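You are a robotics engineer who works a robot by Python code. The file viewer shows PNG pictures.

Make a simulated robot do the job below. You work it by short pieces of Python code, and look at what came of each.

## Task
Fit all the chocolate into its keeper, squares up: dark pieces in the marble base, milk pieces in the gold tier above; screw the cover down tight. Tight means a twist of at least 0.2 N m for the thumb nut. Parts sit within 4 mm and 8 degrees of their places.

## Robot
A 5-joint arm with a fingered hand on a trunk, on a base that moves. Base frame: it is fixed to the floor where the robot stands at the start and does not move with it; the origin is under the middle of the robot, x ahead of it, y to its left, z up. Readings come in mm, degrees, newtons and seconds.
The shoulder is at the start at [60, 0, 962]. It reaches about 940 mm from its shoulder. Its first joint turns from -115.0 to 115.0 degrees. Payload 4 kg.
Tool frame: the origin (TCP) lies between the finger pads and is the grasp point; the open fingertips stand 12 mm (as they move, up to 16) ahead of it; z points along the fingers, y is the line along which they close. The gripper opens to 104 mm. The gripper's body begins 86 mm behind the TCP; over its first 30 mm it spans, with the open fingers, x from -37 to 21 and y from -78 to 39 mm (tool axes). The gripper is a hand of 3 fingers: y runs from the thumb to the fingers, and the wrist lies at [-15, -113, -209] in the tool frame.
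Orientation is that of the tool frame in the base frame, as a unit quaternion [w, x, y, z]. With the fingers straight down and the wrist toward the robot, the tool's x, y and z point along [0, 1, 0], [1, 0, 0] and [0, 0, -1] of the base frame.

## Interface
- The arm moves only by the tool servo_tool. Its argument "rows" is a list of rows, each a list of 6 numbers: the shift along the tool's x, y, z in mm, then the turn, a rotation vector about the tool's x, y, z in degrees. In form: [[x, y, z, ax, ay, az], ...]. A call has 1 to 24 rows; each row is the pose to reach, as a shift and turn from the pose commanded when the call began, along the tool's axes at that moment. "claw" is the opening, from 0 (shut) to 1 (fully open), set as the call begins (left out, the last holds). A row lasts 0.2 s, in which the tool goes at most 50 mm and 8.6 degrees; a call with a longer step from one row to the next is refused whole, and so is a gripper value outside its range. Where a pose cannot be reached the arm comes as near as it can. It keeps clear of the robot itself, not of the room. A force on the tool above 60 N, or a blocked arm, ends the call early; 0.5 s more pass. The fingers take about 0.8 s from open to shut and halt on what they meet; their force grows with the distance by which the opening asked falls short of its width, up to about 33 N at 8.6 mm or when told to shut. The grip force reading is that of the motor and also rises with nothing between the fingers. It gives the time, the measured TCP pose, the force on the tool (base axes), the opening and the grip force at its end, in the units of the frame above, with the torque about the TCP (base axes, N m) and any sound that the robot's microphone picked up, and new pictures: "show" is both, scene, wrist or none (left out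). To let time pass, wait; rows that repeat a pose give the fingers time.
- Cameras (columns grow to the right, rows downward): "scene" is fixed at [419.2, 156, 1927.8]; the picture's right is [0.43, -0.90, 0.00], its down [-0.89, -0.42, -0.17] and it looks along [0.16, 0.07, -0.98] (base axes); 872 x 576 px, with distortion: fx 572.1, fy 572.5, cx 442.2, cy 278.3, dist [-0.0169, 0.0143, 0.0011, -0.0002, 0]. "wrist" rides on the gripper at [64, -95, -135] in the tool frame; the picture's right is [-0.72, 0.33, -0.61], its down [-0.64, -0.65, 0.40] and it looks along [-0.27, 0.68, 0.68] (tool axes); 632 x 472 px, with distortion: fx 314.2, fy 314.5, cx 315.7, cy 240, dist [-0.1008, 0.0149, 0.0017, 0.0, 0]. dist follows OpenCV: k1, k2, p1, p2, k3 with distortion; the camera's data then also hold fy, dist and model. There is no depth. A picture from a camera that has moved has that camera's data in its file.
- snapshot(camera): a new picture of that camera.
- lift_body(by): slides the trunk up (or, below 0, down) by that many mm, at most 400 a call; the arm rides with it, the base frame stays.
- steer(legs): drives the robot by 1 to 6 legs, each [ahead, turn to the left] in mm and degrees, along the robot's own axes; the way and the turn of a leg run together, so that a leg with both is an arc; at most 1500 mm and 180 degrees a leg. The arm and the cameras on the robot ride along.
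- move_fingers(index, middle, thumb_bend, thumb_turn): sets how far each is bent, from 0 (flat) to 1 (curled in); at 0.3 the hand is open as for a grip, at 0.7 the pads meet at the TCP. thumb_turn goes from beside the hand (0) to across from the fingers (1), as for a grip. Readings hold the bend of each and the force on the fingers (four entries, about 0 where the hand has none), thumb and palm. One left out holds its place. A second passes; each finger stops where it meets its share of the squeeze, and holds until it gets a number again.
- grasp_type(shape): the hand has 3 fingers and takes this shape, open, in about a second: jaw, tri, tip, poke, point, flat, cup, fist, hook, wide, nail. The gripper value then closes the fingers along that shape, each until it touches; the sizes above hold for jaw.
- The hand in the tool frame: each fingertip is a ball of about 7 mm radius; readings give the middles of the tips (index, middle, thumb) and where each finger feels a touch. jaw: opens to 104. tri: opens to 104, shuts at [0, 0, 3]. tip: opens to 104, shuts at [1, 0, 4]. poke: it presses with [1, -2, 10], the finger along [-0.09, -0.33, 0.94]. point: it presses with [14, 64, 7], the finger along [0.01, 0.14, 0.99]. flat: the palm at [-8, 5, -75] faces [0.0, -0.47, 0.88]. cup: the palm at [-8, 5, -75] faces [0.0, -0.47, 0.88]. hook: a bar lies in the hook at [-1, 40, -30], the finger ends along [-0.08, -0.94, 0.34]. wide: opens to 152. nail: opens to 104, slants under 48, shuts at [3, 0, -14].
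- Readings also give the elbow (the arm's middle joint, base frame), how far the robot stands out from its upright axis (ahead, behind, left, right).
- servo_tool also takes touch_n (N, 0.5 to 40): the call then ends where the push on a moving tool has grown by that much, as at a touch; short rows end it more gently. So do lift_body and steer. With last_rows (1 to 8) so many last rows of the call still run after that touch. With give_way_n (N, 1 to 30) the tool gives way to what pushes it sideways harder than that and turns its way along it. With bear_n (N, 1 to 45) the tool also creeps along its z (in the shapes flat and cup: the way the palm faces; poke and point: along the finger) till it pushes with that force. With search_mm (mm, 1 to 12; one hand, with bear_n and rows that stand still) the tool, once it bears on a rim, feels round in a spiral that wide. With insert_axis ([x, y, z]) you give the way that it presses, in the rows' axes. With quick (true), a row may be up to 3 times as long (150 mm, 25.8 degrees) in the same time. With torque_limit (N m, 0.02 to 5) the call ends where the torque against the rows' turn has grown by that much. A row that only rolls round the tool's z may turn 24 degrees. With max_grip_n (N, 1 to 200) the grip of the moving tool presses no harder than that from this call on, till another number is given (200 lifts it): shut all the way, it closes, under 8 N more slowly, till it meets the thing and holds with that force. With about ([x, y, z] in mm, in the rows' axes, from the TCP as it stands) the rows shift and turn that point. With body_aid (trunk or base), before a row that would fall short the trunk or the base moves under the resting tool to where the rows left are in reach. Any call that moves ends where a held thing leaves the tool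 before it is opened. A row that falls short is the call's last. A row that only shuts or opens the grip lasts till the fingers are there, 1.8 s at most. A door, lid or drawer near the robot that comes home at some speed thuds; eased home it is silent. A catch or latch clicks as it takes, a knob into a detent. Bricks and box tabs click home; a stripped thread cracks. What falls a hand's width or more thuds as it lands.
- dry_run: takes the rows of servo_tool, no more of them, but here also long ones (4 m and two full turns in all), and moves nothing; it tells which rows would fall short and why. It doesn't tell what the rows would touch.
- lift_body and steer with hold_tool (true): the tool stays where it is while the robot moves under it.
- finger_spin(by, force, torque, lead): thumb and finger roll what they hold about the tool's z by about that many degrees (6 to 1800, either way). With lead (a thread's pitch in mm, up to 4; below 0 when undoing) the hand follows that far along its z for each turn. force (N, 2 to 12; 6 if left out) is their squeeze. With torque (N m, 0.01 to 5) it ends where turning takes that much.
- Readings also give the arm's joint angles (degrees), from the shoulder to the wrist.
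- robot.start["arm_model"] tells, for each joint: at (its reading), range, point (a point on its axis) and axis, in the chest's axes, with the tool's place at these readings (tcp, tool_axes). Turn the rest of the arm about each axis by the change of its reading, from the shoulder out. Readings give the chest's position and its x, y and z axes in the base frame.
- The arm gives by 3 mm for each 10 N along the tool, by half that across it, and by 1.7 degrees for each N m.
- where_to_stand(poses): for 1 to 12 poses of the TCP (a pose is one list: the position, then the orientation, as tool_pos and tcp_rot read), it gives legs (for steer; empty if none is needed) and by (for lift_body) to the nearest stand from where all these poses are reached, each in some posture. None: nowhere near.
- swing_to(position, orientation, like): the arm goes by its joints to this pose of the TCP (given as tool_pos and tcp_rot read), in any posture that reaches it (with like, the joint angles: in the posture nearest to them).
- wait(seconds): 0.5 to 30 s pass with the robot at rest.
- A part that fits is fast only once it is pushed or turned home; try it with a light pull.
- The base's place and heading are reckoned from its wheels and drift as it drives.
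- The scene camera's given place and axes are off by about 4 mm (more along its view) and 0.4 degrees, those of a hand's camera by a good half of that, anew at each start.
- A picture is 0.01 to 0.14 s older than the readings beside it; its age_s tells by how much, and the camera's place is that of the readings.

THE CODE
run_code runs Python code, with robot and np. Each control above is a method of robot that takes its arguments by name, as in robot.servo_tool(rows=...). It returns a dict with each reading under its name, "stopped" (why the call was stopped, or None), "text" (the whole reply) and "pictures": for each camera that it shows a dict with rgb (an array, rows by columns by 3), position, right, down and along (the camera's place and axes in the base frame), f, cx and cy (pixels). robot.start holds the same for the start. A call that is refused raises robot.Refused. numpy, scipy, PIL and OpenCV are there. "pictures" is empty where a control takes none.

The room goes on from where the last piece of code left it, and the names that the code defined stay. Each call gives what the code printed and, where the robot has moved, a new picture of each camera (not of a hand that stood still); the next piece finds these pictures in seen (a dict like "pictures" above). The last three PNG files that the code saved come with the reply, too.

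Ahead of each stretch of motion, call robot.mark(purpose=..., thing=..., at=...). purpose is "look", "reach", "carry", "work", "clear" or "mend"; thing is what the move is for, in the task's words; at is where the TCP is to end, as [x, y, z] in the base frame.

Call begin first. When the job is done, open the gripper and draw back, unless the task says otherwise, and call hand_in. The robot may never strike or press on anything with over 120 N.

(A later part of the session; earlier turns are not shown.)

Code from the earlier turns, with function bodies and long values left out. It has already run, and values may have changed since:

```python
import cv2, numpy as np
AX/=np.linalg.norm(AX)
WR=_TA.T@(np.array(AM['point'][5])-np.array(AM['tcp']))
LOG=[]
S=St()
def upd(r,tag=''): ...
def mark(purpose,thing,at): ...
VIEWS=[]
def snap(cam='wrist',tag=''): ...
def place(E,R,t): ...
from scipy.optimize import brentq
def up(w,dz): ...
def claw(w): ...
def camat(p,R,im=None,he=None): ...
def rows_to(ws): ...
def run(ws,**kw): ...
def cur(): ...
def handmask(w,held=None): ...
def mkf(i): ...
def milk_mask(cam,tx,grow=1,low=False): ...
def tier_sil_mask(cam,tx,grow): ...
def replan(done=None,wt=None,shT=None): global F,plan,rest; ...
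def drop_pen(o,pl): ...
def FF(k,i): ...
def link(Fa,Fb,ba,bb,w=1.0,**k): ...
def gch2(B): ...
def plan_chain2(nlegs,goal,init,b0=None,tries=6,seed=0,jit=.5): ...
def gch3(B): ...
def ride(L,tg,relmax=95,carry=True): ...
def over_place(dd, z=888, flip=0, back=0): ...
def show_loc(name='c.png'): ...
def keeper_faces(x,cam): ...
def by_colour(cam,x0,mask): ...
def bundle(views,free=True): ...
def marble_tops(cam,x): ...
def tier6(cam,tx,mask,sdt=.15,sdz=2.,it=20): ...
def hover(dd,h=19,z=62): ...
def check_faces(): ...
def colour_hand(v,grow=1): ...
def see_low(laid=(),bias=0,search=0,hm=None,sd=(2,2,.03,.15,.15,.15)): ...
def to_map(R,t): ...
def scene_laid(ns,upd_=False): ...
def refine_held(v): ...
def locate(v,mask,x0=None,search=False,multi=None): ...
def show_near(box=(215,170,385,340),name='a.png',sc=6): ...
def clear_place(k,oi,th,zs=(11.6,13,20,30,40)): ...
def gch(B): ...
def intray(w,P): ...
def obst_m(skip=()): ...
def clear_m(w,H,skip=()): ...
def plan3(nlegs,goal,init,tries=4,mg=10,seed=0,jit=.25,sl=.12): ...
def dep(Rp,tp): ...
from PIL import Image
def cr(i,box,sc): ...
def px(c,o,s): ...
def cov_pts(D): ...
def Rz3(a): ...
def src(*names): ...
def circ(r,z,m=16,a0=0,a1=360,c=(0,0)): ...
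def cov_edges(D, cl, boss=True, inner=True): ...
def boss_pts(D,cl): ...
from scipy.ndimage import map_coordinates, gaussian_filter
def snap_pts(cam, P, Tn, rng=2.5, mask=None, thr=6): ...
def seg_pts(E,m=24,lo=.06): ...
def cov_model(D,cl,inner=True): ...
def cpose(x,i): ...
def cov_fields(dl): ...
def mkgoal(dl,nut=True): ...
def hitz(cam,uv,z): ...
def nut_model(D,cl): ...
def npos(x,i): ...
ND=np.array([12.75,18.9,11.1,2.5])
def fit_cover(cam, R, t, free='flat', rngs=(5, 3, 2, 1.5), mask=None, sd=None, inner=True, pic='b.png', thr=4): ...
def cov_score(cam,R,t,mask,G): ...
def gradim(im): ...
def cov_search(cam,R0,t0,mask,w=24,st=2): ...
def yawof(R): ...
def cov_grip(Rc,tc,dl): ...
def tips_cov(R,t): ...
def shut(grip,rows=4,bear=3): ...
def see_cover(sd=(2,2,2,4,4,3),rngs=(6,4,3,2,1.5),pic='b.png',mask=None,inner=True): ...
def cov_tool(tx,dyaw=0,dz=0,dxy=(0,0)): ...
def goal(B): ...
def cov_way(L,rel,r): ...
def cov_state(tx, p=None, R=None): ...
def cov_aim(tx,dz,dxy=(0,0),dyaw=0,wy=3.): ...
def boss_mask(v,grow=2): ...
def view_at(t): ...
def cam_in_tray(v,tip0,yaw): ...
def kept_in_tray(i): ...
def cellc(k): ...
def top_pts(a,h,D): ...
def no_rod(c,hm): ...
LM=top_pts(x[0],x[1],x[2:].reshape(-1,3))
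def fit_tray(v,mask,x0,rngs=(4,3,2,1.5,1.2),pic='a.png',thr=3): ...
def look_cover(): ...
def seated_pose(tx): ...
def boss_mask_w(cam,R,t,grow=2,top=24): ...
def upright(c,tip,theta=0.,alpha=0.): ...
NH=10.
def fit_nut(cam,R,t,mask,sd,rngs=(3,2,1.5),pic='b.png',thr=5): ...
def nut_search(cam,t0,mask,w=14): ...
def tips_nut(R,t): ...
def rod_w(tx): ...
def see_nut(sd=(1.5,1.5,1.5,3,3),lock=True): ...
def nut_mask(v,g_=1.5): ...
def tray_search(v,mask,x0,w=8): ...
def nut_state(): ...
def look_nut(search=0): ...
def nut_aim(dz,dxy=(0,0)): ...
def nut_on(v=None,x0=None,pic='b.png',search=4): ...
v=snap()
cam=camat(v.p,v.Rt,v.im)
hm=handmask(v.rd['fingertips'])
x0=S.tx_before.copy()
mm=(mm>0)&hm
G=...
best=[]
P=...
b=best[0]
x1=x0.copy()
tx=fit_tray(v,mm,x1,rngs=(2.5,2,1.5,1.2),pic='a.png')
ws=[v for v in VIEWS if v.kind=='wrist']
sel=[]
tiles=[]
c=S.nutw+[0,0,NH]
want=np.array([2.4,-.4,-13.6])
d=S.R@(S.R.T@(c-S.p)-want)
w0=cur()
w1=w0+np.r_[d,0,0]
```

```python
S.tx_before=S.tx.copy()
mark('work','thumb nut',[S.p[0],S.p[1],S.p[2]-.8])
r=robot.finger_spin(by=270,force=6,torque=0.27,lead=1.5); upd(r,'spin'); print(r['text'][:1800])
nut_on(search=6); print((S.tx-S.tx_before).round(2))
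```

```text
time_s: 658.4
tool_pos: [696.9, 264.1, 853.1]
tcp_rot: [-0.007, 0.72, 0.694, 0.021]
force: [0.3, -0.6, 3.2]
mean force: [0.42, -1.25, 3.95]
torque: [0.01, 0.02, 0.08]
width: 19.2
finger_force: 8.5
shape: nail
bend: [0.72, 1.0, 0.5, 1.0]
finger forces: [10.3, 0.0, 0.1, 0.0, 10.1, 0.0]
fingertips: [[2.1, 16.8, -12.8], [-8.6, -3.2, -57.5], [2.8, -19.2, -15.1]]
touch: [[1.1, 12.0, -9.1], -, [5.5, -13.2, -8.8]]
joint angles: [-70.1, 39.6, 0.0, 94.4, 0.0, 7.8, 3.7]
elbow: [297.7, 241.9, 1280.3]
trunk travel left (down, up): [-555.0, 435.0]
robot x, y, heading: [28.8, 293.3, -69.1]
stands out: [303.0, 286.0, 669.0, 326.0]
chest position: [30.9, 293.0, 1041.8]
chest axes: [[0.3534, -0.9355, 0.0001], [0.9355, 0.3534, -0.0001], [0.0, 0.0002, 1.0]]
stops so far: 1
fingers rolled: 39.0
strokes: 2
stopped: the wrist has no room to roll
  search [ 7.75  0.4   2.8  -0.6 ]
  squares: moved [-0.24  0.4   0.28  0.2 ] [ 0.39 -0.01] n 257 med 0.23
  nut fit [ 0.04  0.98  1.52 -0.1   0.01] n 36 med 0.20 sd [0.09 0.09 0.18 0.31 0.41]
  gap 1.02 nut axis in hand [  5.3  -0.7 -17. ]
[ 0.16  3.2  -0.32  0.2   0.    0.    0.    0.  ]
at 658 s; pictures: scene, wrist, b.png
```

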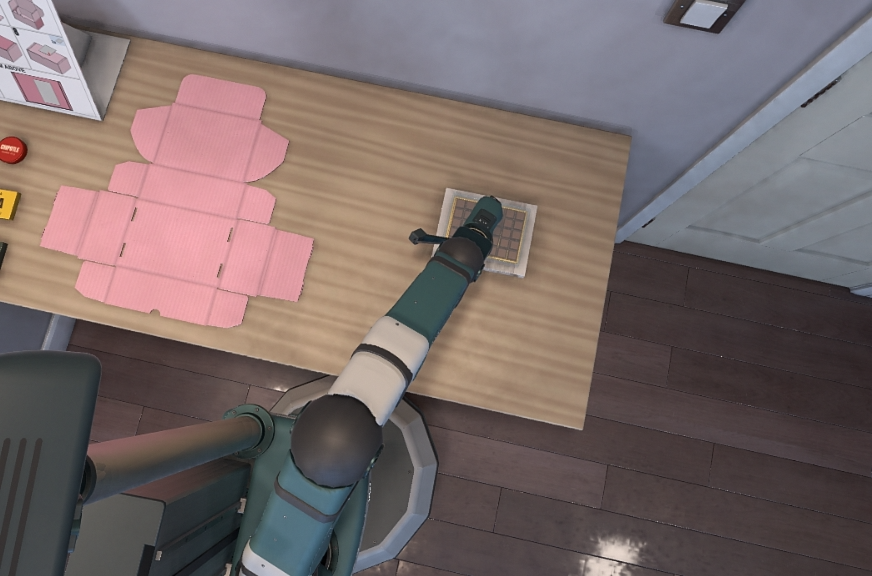

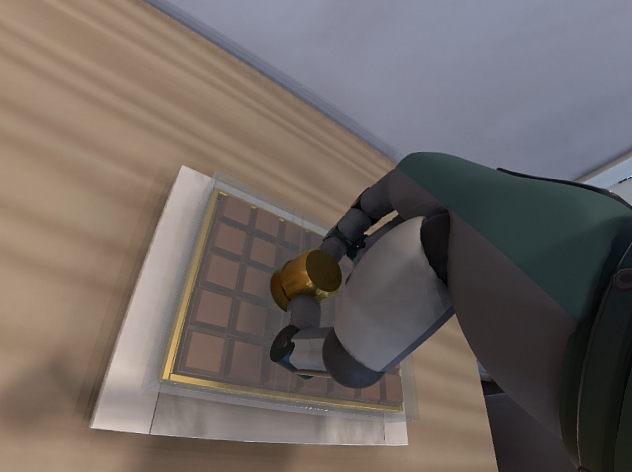

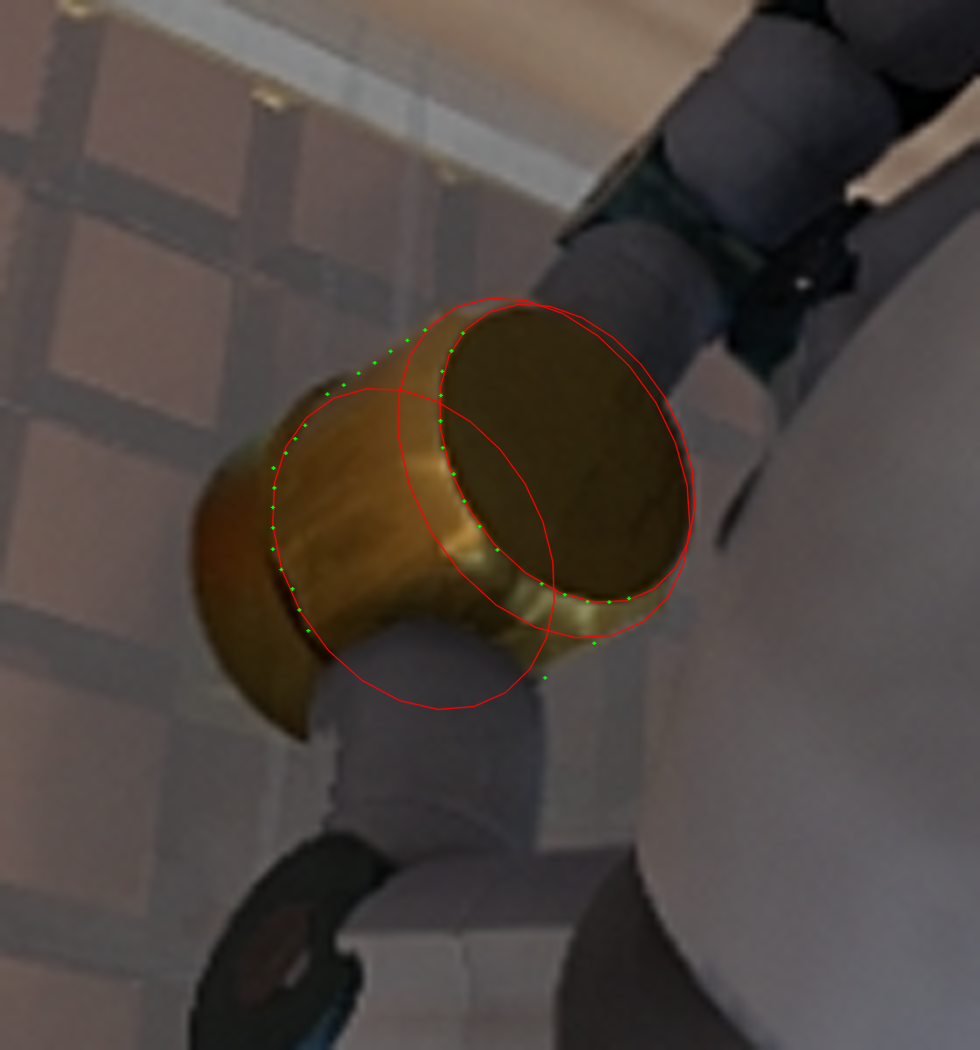

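```python
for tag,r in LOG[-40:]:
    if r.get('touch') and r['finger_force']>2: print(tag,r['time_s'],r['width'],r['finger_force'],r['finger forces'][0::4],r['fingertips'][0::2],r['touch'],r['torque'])
src('grasp_ori','DOWN','pose5')
c=S.nutw+[0,0,11]
for th in (-30,-20,-10,0,10,20,30):
    w,psi=upright(c,[2.2,-.6,-11],th,0); print(th,w.round(1),round(psi,1))
print(cur().round(1),AX,WR)
```

```text
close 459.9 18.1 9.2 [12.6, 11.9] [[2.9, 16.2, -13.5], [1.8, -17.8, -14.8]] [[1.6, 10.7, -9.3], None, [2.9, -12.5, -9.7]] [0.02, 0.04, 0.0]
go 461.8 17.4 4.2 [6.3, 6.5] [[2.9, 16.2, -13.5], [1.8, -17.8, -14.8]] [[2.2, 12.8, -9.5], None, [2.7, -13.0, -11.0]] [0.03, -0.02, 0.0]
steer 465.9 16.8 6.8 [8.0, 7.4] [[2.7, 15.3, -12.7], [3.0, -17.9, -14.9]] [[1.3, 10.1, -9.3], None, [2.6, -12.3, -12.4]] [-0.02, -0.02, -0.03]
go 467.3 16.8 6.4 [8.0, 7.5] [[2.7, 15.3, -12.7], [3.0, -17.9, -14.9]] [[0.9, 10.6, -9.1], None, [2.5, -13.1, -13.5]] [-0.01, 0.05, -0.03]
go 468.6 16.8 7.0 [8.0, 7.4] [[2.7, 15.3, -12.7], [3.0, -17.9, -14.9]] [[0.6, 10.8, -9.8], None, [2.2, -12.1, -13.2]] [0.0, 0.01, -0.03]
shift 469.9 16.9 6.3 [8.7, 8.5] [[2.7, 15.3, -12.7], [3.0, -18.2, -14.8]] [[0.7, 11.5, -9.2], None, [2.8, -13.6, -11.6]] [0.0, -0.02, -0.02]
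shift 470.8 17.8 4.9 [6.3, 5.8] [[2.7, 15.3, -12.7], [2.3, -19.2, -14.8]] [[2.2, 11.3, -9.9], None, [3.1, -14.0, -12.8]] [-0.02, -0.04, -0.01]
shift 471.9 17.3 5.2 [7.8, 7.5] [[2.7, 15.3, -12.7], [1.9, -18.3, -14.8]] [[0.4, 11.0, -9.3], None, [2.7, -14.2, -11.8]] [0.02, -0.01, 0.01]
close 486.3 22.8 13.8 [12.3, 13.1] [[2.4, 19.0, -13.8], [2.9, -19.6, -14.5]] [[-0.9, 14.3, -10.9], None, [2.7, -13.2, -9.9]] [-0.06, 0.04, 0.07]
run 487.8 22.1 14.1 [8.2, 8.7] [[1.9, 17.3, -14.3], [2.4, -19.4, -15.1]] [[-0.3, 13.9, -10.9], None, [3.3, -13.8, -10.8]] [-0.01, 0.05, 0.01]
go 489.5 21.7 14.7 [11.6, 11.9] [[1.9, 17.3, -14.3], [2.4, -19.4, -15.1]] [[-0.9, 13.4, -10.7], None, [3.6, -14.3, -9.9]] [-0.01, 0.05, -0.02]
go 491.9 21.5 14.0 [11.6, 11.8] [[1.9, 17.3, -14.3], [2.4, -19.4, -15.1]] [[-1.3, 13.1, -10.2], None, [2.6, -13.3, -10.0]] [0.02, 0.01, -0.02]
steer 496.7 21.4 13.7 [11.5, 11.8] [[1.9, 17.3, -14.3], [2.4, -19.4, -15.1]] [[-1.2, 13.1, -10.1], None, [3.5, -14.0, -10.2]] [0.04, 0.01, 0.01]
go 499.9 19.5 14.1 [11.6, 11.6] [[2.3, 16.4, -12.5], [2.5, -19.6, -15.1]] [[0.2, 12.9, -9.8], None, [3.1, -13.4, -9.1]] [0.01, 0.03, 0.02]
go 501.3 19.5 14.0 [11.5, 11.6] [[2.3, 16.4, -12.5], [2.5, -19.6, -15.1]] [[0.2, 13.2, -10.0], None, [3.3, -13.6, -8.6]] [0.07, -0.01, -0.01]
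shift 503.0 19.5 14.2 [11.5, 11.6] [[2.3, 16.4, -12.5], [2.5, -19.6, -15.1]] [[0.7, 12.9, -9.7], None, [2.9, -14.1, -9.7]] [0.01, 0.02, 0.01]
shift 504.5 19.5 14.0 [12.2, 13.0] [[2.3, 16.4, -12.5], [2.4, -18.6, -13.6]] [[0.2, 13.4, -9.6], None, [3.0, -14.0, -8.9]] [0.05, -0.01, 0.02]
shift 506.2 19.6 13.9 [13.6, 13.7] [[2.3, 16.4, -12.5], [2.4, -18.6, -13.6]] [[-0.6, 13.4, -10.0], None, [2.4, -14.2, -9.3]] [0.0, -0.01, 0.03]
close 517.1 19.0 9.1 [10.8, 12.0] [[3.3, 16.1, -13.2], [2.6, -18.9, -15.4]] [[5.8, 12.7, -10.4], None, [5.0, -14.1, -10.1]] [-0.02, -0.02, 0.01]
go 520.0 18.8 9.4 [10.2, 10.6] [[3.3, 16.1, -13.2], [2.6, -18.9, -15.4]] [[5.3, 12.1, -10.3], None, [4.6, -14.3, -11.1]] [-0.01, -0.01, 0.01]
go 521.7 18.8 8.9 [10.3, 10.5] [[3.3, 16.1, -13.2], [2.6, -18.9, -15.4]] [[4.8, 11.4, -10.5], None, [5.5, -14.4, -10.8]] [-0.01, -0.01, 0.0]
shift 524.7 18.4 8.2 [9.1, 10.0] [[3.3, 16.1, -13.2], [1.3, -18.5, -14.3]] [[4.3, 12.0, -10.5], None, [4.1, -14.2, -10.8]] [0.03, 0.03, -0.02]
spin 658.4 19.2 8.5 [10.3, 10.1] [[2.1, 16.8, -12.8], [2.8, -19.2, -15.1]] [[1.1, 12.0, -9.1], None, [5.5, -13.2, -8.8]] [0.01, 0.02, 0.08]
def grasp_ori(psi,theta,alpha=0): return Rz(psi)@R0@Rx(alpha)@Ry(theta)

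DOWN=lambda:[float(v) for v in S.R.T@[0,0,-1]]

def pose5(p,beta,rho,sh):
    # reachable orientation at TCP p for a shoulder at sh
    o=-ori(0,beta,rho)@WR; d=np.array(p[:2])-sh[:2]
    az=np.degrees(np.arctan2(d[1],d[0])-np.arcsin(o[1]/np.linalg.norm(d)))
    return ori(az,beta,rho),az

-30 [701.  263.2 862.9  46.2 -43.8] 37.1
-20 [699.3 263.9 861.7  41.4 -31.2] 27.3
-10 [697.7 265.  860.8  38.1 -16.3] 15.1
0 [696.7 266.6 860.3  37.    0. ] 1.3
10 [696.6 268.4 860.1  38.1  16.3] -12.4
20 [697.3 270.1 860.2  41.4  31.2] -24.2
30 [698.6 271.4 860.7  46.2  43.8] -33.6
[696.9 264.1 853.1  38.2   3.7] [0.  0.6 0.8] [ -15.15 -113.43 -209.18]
at 658 s; pictures: none, as the robot has not moved
```

```python
TT=np.array([2.3,-.6,-10.]); c=S.nutw+[0,0,10.]
w1,psi=upright(c,TT,-12,0); w0=cur(); print(w1.round(1),psi)
mark('reach','thumb nut',w1)
ws=[w0,w0]+[w0+(w1-w0)*s for s in (.12,.38,.66,.9,1.)]
run(ws,claw=claw(35),max_grip_n=200)
print(S.r['fingertips'],S.r['finger forces'])
nut_on(search=3); print((S.R.T@(S.nutw+[0,0,10]-S.p)).round(1),S.tx[:4].round(2))
```

```text
[697.9 264.8 861.   38.6 -19.4] 17.675222324768235
t 660.9 p [696.3, 262.8, 861.7] az 2.1 b 38.6 rho -19.5 oop -0.16 F [-1.1, 0.4, 0.3] w 36.1 ff 0.0 stop None base [28.8, 293.3, -69.1] ch [31.0, 293.0, 1041.8]
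[[1.4, 25.3, -14.0], [-9.0, -2.9, -46.6], [1.8, -26.3, -14.9]] [0.0, 0.0, 0.0, 0.0, 0.0, 0.0]
  search [ 6.66 -0.6  -1.4   0.  ]
  squares: moved [-1.23  0.36 -0.14  1.2 ] [0.34 0.14] n 301 med 0.20
  nut fit [0.21 1.01 0.4  0.1  0.62] n 50 med 0.21 sd [0.26 0.1  0.25 0.28 0.31]
  gap 0.65 nut axis in hand [  3.3  -0.4 -10.3]
[  3.3  -0.4 -10.3] [701.01 247.68  18.96 826.28]
at 661 s; pictures: scene, wrist, b.png
```

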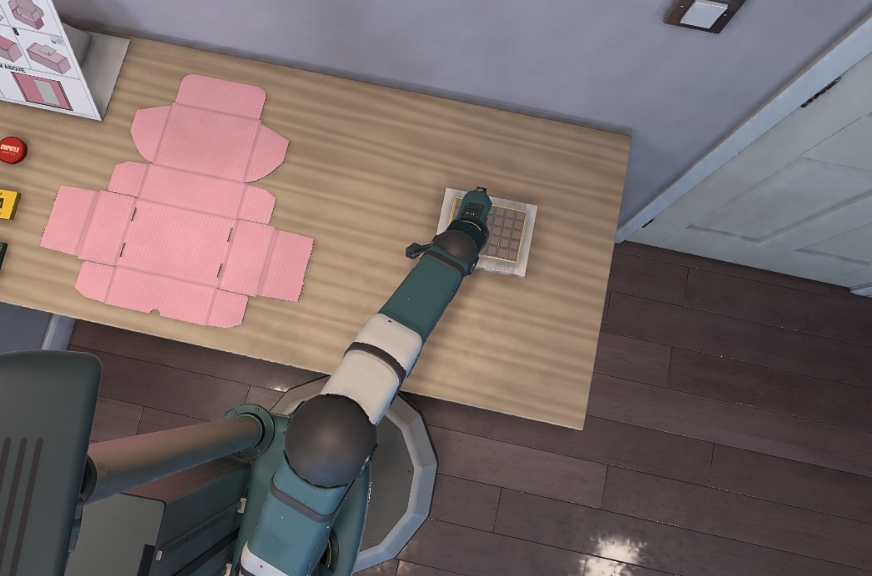

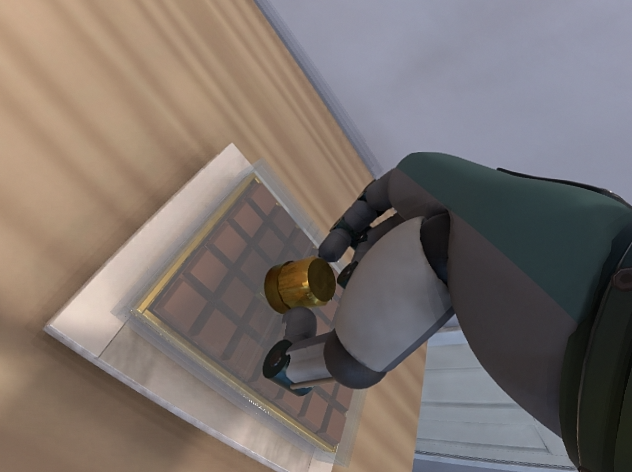

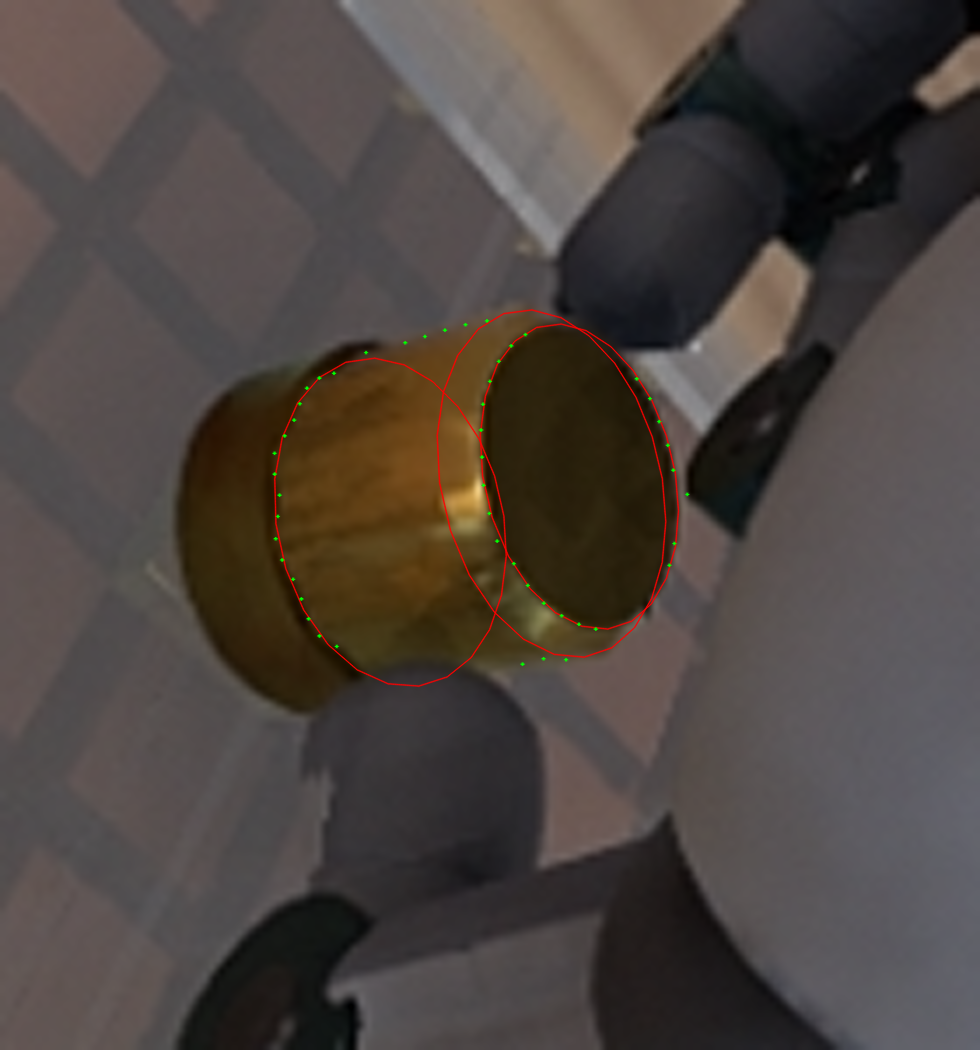

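```python
S.tx_before=S.tx.copy(); S.im_grip0=S.v.im.copy()
d=S.R@np.array([.7,0,0]); w0=cur(); w1=w0+np.r_[d,0,0]
run([w1]*5,claw=0,max_grip_n=26)
r=S.r; print(r['width'],r['finger_force'],r['finger forces'],r['fingertips'],r.get('touch'),r.get('mean force'),r['torque'])
nut_on(search=3); print((S.tx-S.tx_before)[:4].round(2))
```

```text
t 662.4 p [697.4, 265.0, 859.7] az 2.3 b 38.7 rho -19.5 oop -0.08 F [-0.6, -0.1, -1.0] w 18.7 ff 26.0 stop None base [28.8, 293.3, -69.1] ch [31.0, 293.1, 1041.8]
18.7 26.0 [22.7, 0.1, 0.0, 0.0, 22.7, 0.0] [[0.9, 15.6, -12.6], [-9.1, -2.9, -52.1], [2.0, -17.6, -15.1]] [[-0.4, 12.5, -11.5], None, [1.5, -12.6, -12.7]] [0.33, -0.03, 0.16] [0.0, -0.02, 0.04]
  search [6.26 0.2  1.   0.  ]
  squares: moved [ 1.11 -0.17  0.17 -1.32] [0.38 0.02] n 322 med 0.19
  nut fit [ 0.04  1.04  1.07 -0.01  0.05] n 30 med 0.30 sd [0.09 0.08 0.14 0.37 0.43]
  gap 0.82 nut axis in hand [  1.8  -0.7 -10.9]
[ 1.31  0.83  0.17 -1.32]
at 662 s; pictures: scene, wrist, b.png
```

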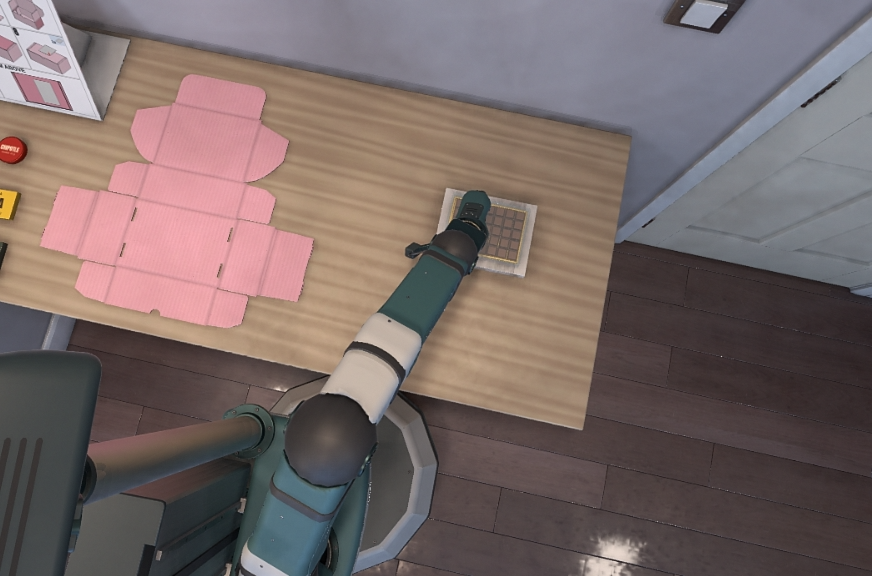

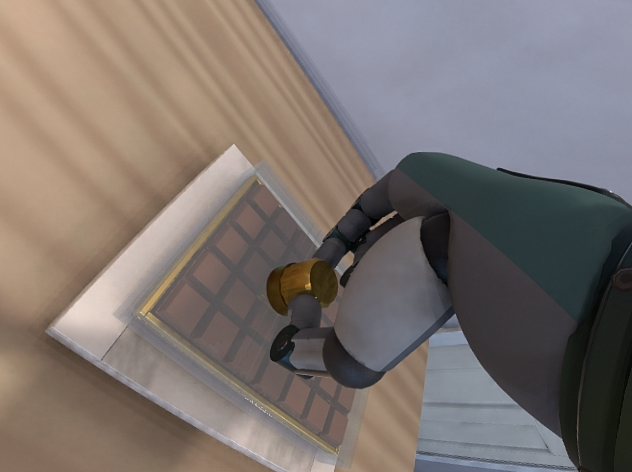

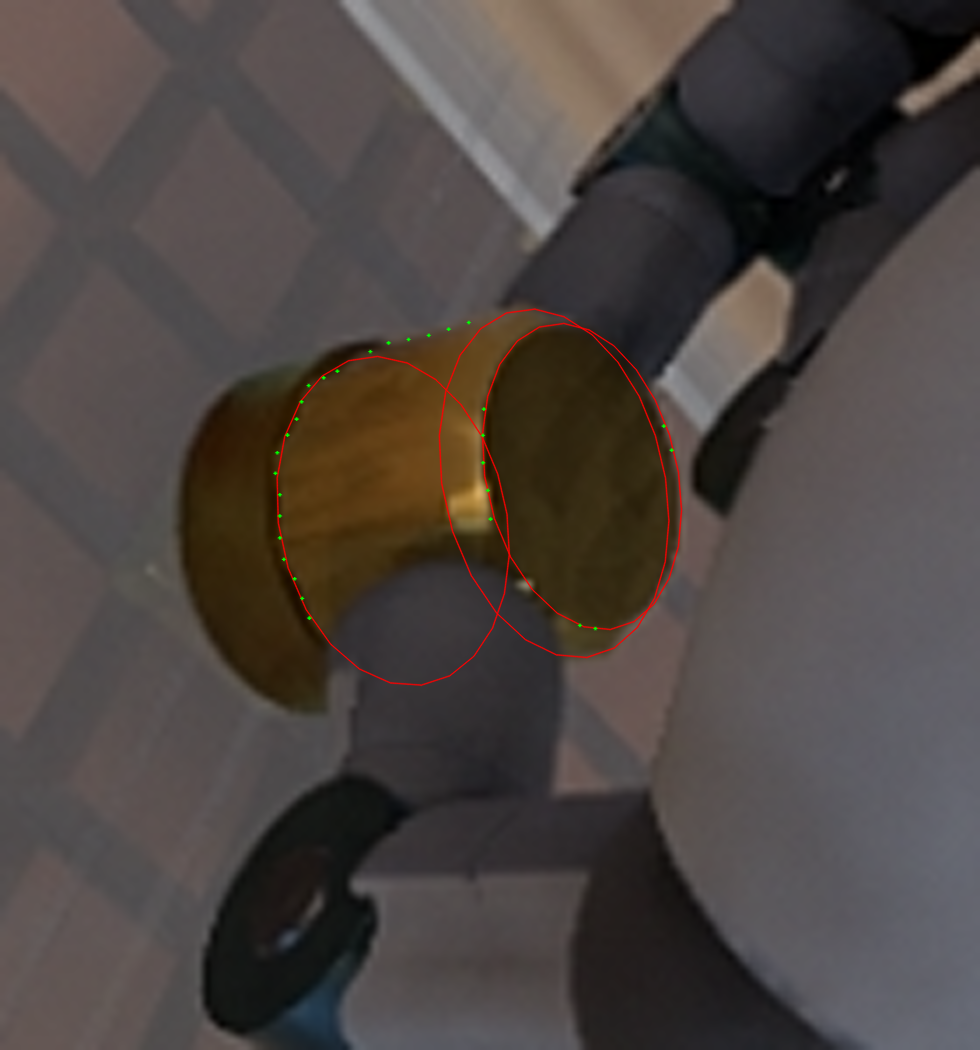

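```python
def stroke(th1,n,limit,tip=(1.5,-.4,-12.),**kw):
    tip=np.array(tip); c=S.p+S.R@tip; w0=cur()
    th0=brentq(lambda t:upright(c,tip,t,0)[0][4]-S.rho,-45,45); wa,pa=upright(c,tip,th0,0)
    ws=[w0+upright(c,tip,t,0)[0]-wa for t in np.linspace(th0,th1,n+1)[1:]]
    h0=np.degrees(np.arctan2(S.R[1,1],S.R[0,1]))
    r=robot.servo_tool(rows=rows_to(ws),torque_limit=limit,**kw); upd(r,'stroke')
    print('turned',round(np.degrees(np.arctan2(S.R[1,1],S.R[0,1]))-h0,1)); print(r['text'])
    return r
S.tx_before=S.tx.copy(); S.sc0=seen['scene']['rgb'].copy()
c=S.p+S.R@[1.5,-.4,-12]; mark('work','thumb nut',upright(c,[1.5,-.4,-12],10,0)[0])
stroke(10,20,.26)
nut_on(search=5); print((S.tx-S.tx_before)[:4].round(2))
```

```text
turned -29.5
time_s: 668.3
tool_pos: [696.1, 270.3, 860.3]
tcp_rot: [-0.051, 0.773, 0.628, 0.07]
force: [0.6, -6.6, 0.7]
torque: [0.0, -0.1, 0.27]
width: 18.1
finger_force: 25.8
shape: nail
bend: [0.72, 1.0, 0.5, 1.0]
finger forces: [25.3, 0.0, 0.0, 0.0, 24.1, 0.1]
fingertips: [[4.7, 17.2, -13.4], [-9.0, -1.1, -57.7], [0.4, -18.4, -13.3]]
touch: [[1.3, 11.9, -9.2], -, [2.3, -13.0, -9.7]]
joint angles: [-70.1, 38.5, 0.0, 95.6, 0.0, 7.3, 15.9]
elbow: [293.2, 240.2, 1281.4]
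joints allow a turn about the tool's z of: [0.0, 0.0]
trunk travel left (down, up): [-555.0, 435.0]
robot x, y, heading: [28.8, 293.3, -69.1]
stands out: [311.0, 286.0, 668.0, 326.0]
chest position: [30.9, 291.8, 1041.3]
chest axes: [[0.3534, -0.9355, -0.0007], [0.9355, 0.3534, 0.0002], [0.0001, -0.0007, 1.0]]
stops so far: 1
  search [ 8.86 -1.    0.6  -0.6 ]
  squares: moved [ 0.37  0.14  0.32 -0.57] [ 0.3  -0.01] n 236 med 0.20
  nut fit [ 0.08  0.9   0.89 -0.24 -0.6 ] n 34 med 0.14 sd [0.13 0.1  0.2  0.33 0.4 ]
  gap 1.14 nut axis in hand [ 0.4 -0.6 -9.5]
[-0.63  0.74 -0.28 -0.57]
at 668 s; pictures: scene, wrist, b.png
```

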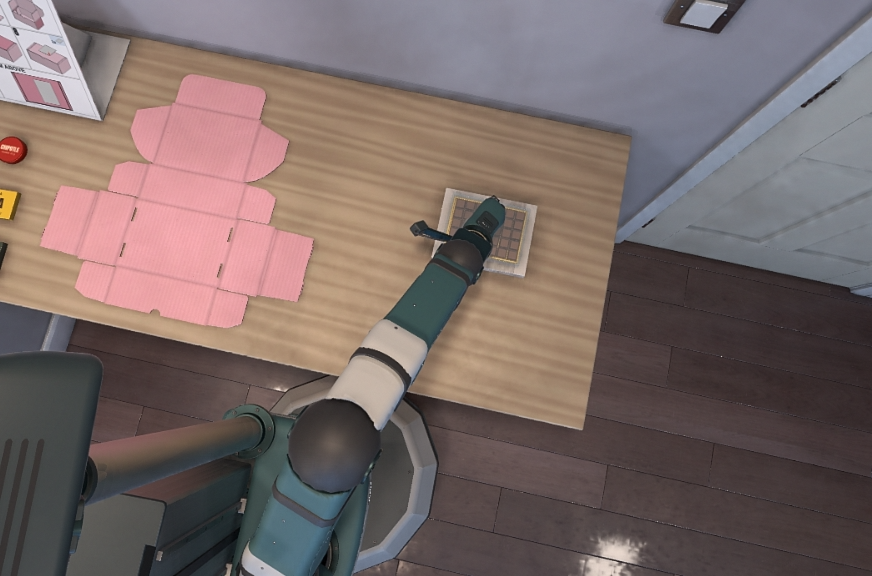

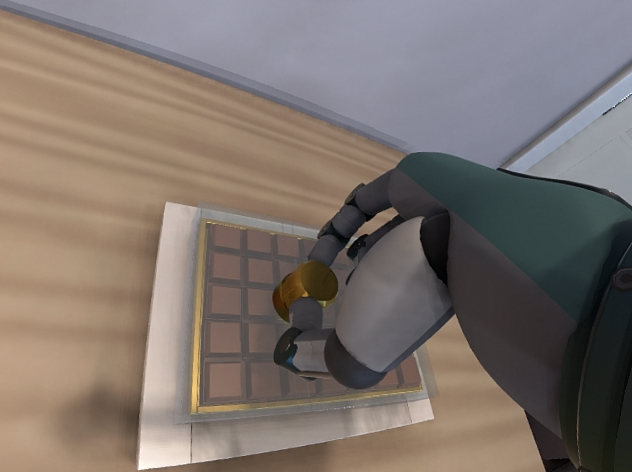

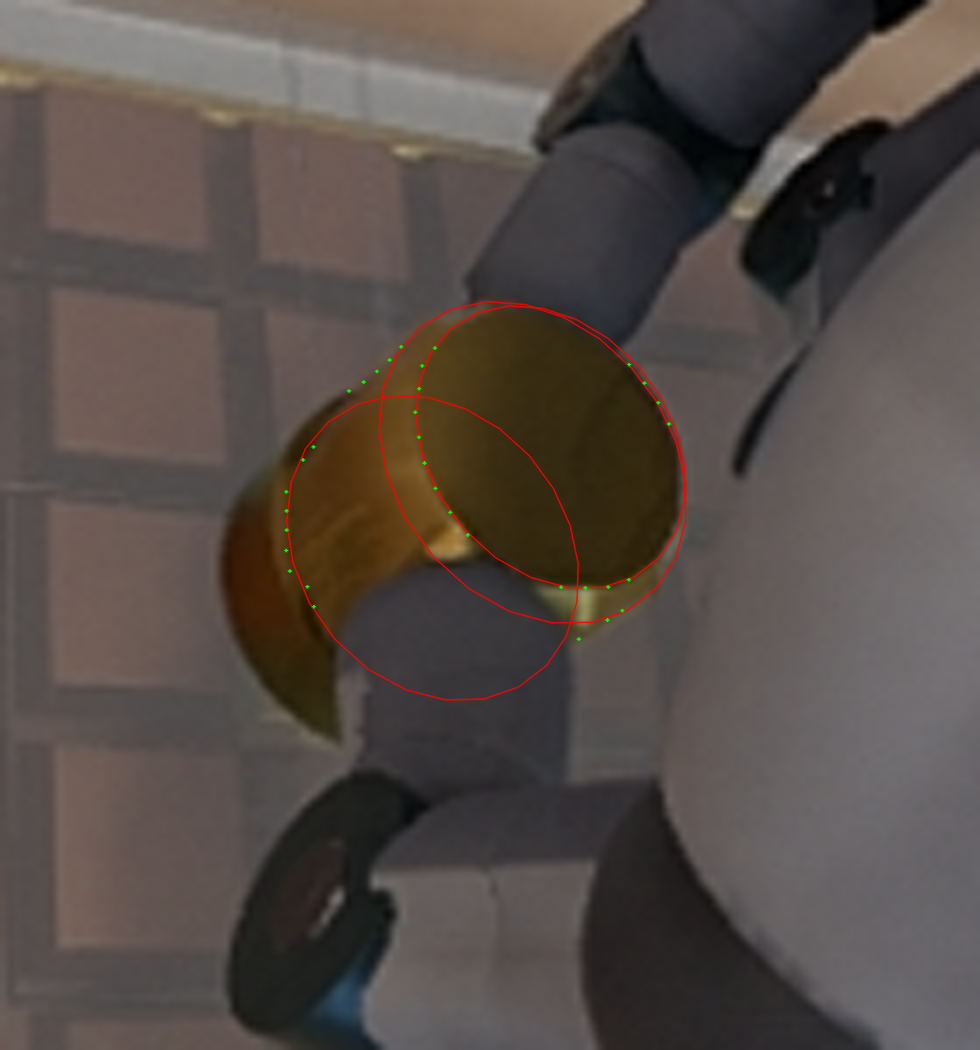

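```python
r=robot.snapshot(camera='wrist'); print([k for k in r if k not in('pictures',)], r['text'][:300])
base=np.array([r['torque'] for t,r in LOG[-60:] if r.get('finger_force',9)<.5 and 'torque' in r]); print('free',base.mean(0).round(3),base.std(0).round(3),len(base))
T=[S.r['torque']]
for k in range(3):
    r=robot.wait(seconds=.5); upd(r,'wait'); T.append(r['torque']); print(r['torque'],r['force'],r.get('mean force'),r.get('mean torque'),r['finger forces'][0::4],r['fingertips'][0::2])
print(np.mean(T,0).round(3), (S.nutw+[0,0,10]-S.p).round(1))
```

```text
['stopped', 'text', 'taken'] taken
free [-0.   -0.01  0.  ] [0.03 0.02 0.02] 22
[0.07, -0.14, 0.25] [0.3, -7.9, -0.2] [0.14, -7.54, 1.45] None [25.4, 24.8] [[4.7, 17.2, -13.4], [0.4, -18.4, -13.3]]
[0.03, -0.13, 0.24] [0.3, -7.7, 1.9] [-0.1, -8.07, 0.98] None [25.9, 25.4] [[4.7, 17.2, -13.4], [1.9, -18.9, -14.3]]
[0.03, -0.14, 0.33] [-0.3, -8.5, 1.0] [-0.42, -8.01, 0.94] None [26.0, 25.4] [[4.7, 17.2, -13.4], [1.9, -18.9, -14.3]]
[ 0.03 -0.13  0.27] [-0.9 -0.8  9.5]
at 670 s; pictures: scene, wrist
```

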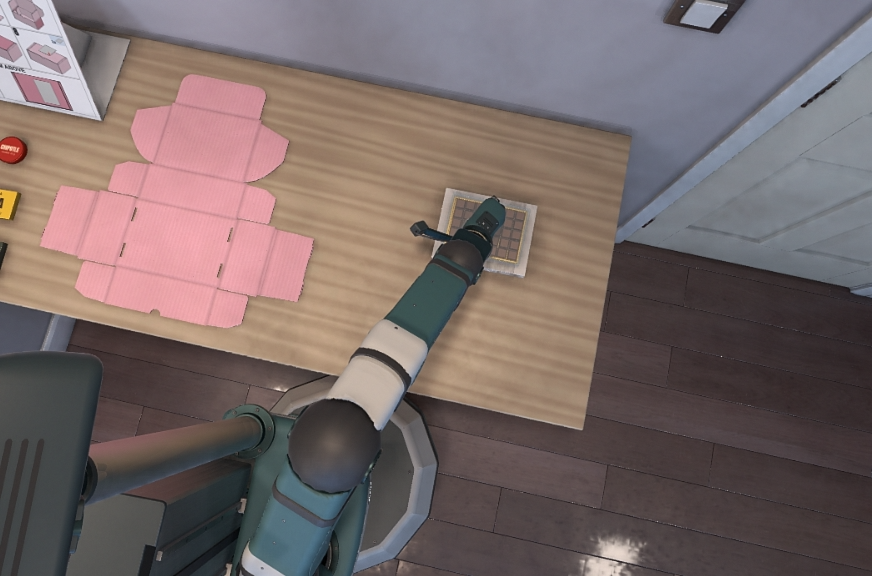

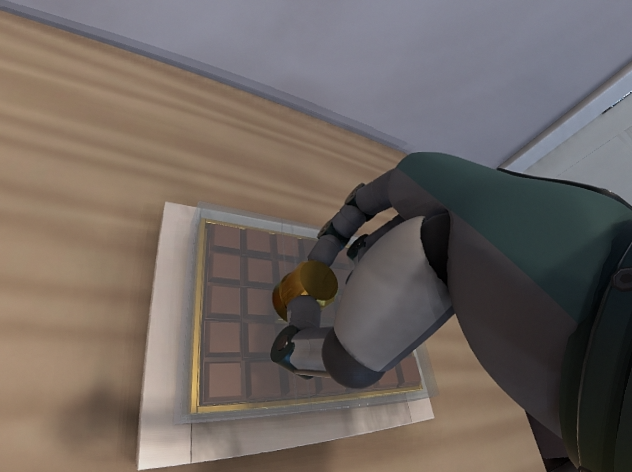

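```python
S.tx_before=S.tx.copy()
c=S.p+S.R@[.8,-.4,-10]; mark('work','thumb nut',upright(c,[.8,-.4,-10],16,0)[0])
tip=np.array([.8,-.4,-10.]); w0=cur(); th0=brentq(lambda t:upright(c,tip,t,0)[0][4]-S.rho,-45,45); wa,_=upright(c,tip,th0,0)
ws=[w0+upright(c,tip,th0+6.5*s,0)[0]-wa+np.array([0,-.9*s,0,0,0]) for s in np.linspace(0,1,8)[1:]]
h0=np.degrees(np.arctan2(S.R[1,1],S.R[0,1]))
r=robot.servo_tool(rows=rows_to(ws),torque_limit=.12); upd(r,'stroke')
print('turned',round(np.degrees(np.arctan2(S.R[1,1],S.R[0,1]))-h0,1)); print(r['text'])
nut_on(search=4); print((S.tx-S.tx_before)[:4].round(2))
```

```text
turned -8.2
time_s: 671.5
tool_pos: [696.0, 269.4, 859.3]
tcp_rot: [-0.081, 0.812, 0.566, 0.117]
force: [-2.0, -6.7, 0.2]
torque: [0.04, 0.0, 0.12]
width: 17.7
finger_force: 26.2
shape: nail
bend: [0.72, 1.0, 0.5, 1.0]
finger forces: [23.0, 0.0, 0.0, 0.0, 23.6, 0.0]
fingertips: [[6.7, 16.2, -13.4], [-9.0, -1.1, -57.7], [5.5, -17.8, -14.9]]
touch: [[4.5, 11.5, -11.7], -, [4.7, -12.8, -9.9]]
joint angles: [-69.6, 38.1, 0.0, 98.0, 0.0, 3.7, 26.0]
elbow: [293.0, 236.0, 1282.5]
joints allow a turn about the tool's z of: [0.0, 0.0]
trunk travel left (down, up): [-555.0, 435.0]
robot x, y, heading: [28.8, 293.2, -69.1]
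stands out: [319.0, 286.0, 663.0, 326.0]
chest position: [30.9, 292.0, 1041.3]
chest axes: [[0.3533, -0.9355, -0.0004], [0.9355, 0.3533, 0.0001], [0.0, -0.0005, 1.0]]
stops so far: 1
  search [ 9.1  0.8 -0.8  0.6]
  squares: moved [-0.44 -0.33 -0.61  0.03] [-0.02 -0.03] n 211 med 0.20
  nut fit [ 0.03  0.99  0.88 -0.55  0.32] n 31 med 0.17 sd [0.08 0.07 0.18 0.42 0.4 ]
  gap 0.63 nut axis in hand [  1.4  -0.2 -10. ]
[ 0.36 -1.13 -0.01  0.03]
at 671 s; pictures: scene, wrist, b.png
```

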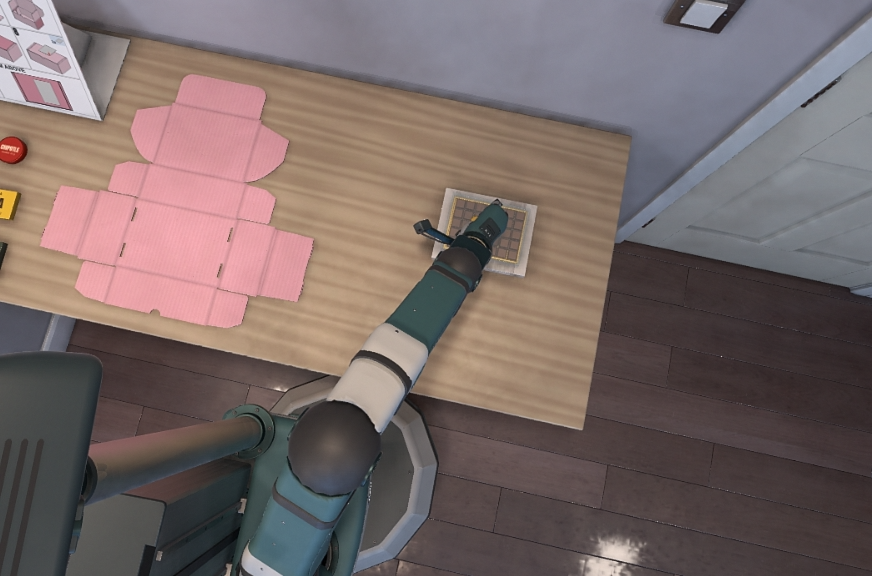

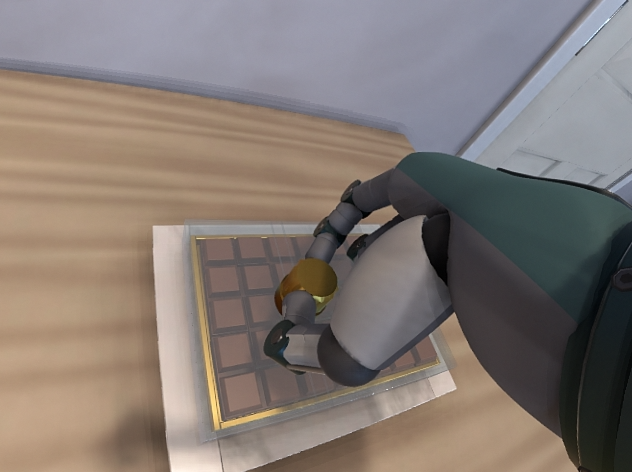

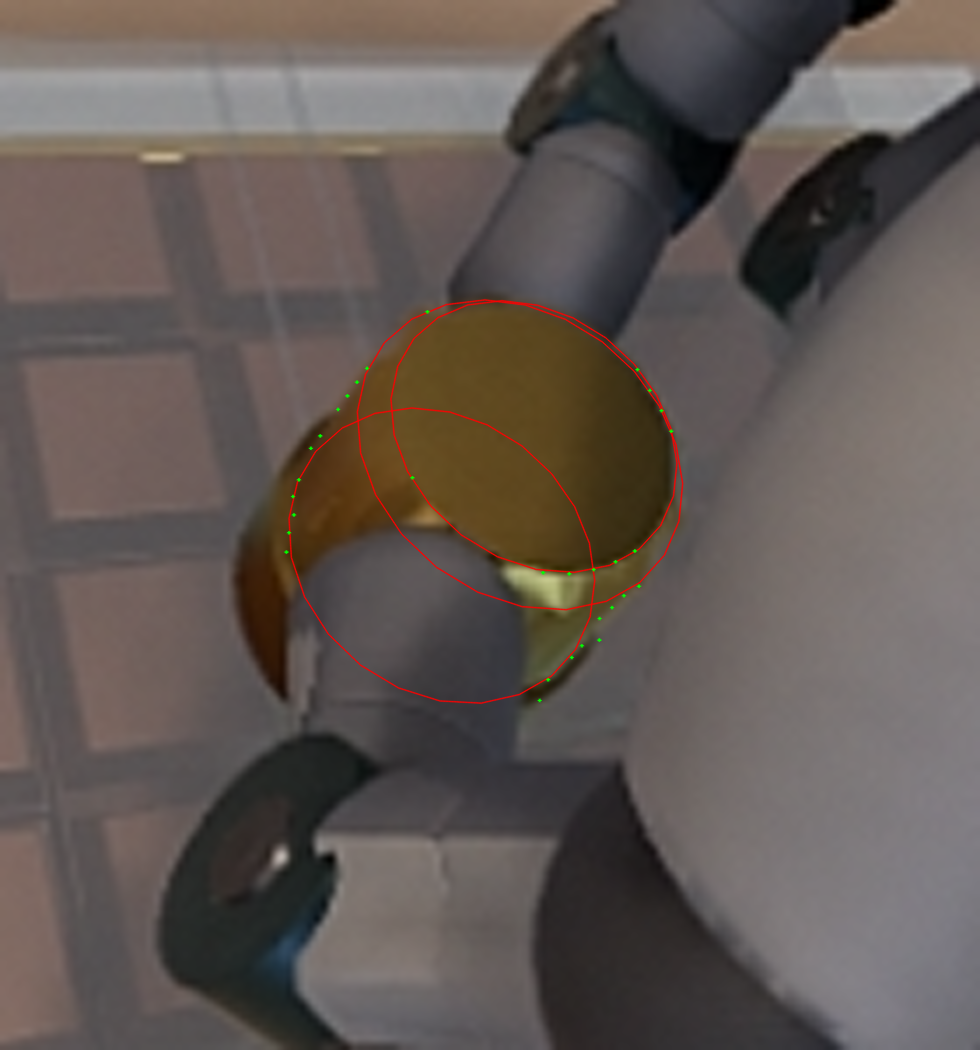

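```python
seenk=set()
for tag,r in LOG:
    if r.get('shape') not in ('nail',None):
        k=(r['shape'],round(r['width']/3))
        if k not in seenk: seenk.add(k); print(tag,r['time_s'],r['shape'],r['width'],r['finger_force'],r['fingertips'],r.get('touch'))
print([ (t,r['time_s']) for t,r in LOG[-12:] if 'sound' in r['text'] or 'crack' in r['text']])
```

```text
0.0 jaw 103.7 0.1 [[5.5, 58.4, 3.1], [-11.1, 58.1, 4.6], [-0.2, -58.8, 2.0]] None
 2.4 tip 97.7 0.0 [[-0.2, 58.7, 2.6], [-9.9, -4.1, -43.2], [-0.2, -58.8, 2.0]] None
go 5.7 tip 46.4 0.1 [[0.0, 29.9, 4.2], [-8.9, -3.8, -47.5], [-0.5, -31.0, 2.8]] None
go 7.6 tip 55.9 0.1 [[-0.7, 34.9, 3.4], [-8.9, -3.8, -47.5], [0.2, -36.0, 3.1]] None
go 9.6 tip 55.3 0.1 [[-0.3, 34.0, 3.6], [-8.9, -3.8, -47.5], [0.4, -35.0, 2.5]] None
run 12.2 tip 33.0 6.9 [[0.2, 23.5, 5.1], [-8.9, -3.8, -47.5], [0.0, -27.1, 2.9]] [[1.7, 16.7, 6.1], None, [1.5, -20.7, 6.0]]
run 13.9 tip 4.9 0.1 [[0.7, 9.8, 4.1], [-8.9, -3.8, -47.5], [0.3, -11.1, 2.7]] None
run 17.1 tip 48.8 0.0 [[-0.9, 32.0, 3.7], [-8.9, -3.8, -47.5], [-0.1, -32.3, 2.9]] None
shape 241.3 wide 148.9 0.0 [[5.2, 80.8, -12.9], [-10.8, 76.4, -10.3], [-2.1, -82.8, -12.2]] None
go 243.0 wide 124.2 0.1 [[6.4, 68.2, -2.5], [-10.5, 69.2, -1.9], [0.1, -69.2, -3.8]] None
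touch 245.8 wide 113.7 0.1 [[5.4, 63.5, 0.4], [-10.4, 64.5, 1.5], [0.2, -63.9, -1.2]] None
close 247.1 wide 95.0 19.8 [[5.9, 56.2, 3.4], [-10.5, 56.2, 3.4], [-0.4, -59.8, 0.9]] [[5.9, 51.8, 1.6], [-10.9, 51.6, 4.0], [-0.4, -54.3, -1.0]]
run 248.6 wide 22.8 20.5 [[5.7, 8.2, 0.0], [-10.8, 11.9, 0.8], [1.7, -1.7, -2.9]] None
go 250.4 wide 0.0 19.3 [[6.4, 5.1, 3.3], [-10.7, 2.3, 2.9], [-1.4, -0.4, 3.1]] None
shape 251.3 jaw 97.2 0.0 [[6.7, 54.9, 3.4], [-11.1, 56.9, 4.7], [-0.2, -56.2, 3.3]] None
touch 254.4 jaw 31.9 0.1 [[5.8, 23.5, 3.7], [-11.6, 22.3, 3.9], [-0.7, -24.3, 2.0]] [None, None, [3.4, -28.8, 12.0]]
close 255.7 jaw 17.0 13.9 [[5.9, 13.0, 3.3], [-11.0, 13.4, 2.8], [0.0, -15.9, 3.0]] [[5.5, 8.9, 2.6], [-11.3, 7.4, 3.1], [0.7, -12.0, 5.0]]
go 261.7 jaw 15.6 13.8 [[5.1, 13.5, 2.9], [-9.6, 13.7, 3.9], [0.2, -15.8, 2.9]] [[6.2, 7.8, 3.0], [-9.6, 8.6, 4.4], [0.4, -10.5, 3.5]]
run 274.9 jaw 35.5 0.1 [[6.5, 25.3, 4.3], [-10.5, 25.2, 4.3], [0.9, -26.4, 3.3]] None
[]
at 671 s; pictures: none, as the robot has not moved
```

```python
TT=np.array([-2.3,.5,3.5]); c=S.nutw+[0,0,10.]
wg,psi=upright(c,TT,-9,0); w0=cur(); wh=up(wg,28); print(w0.round(1),wg.round(1),psi)
mark('mend','thumb nut',wg)
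ws=[w0,w0,up(w0,2)]
for s,h in ((.08,.22),(.24,.45),(.42,.66),(.6,.82),(.78,.93),(.92,.98),(1,1)):
    w=w0+(wh-w0)*s; w[2]=w0[2]+(wh[2]-w0[2])*h; ws.append(w)
run(ws,claw=claw(42))
r=robot.grasp_type(shape='tri'); upd(r,'shape'); print(r['fingertips'],r['width'],r['force'],r['stopped'])
nut_on(search=4); print(S.nutw.round(1),S.tx[:4].round(2))
```

```text
[696.  269.4 859.3  40.   26.1] [694.1 270.8 872.4  37.9 -14.7] 14.328582922829478
t 675.7 p [694.4, 270.7, 901.2] az 2.4 b 37.9 rho -14.6 oop -0.17 F [-0.8, 0.2, -0.2] w 42.5 ff 0.1 stop None base [28.8, 293.3, -69.1] ch [31.2, 295.0, 1041.0]
[[7.9, 56.9, 3.6], [-9.8, 53.6, 4.5], [0.5, -57.7, 1.8]] 95.4 [-0.4, 0.5, -0.5] None
  search [7.46 0.8  0.8  0.6 ]
  squares: moved [-0.89  0.15 -0.48  1.05] [ 0.13 -0.23] n 314 med 0.21
  nut fit [ 0.04  1.01  0.51  0.08 -0.35] n 63 med 0.30 sd [0.09 0.07 0.15 0.37 0.31]
  gap 0.76 nut axis in hand [ 3.   0.6 30.6]
[695.3 269.2 860.4] [701.96 249.07  18.95 825.47]
at 677 s; pictures: scene, wrist, b.png
```

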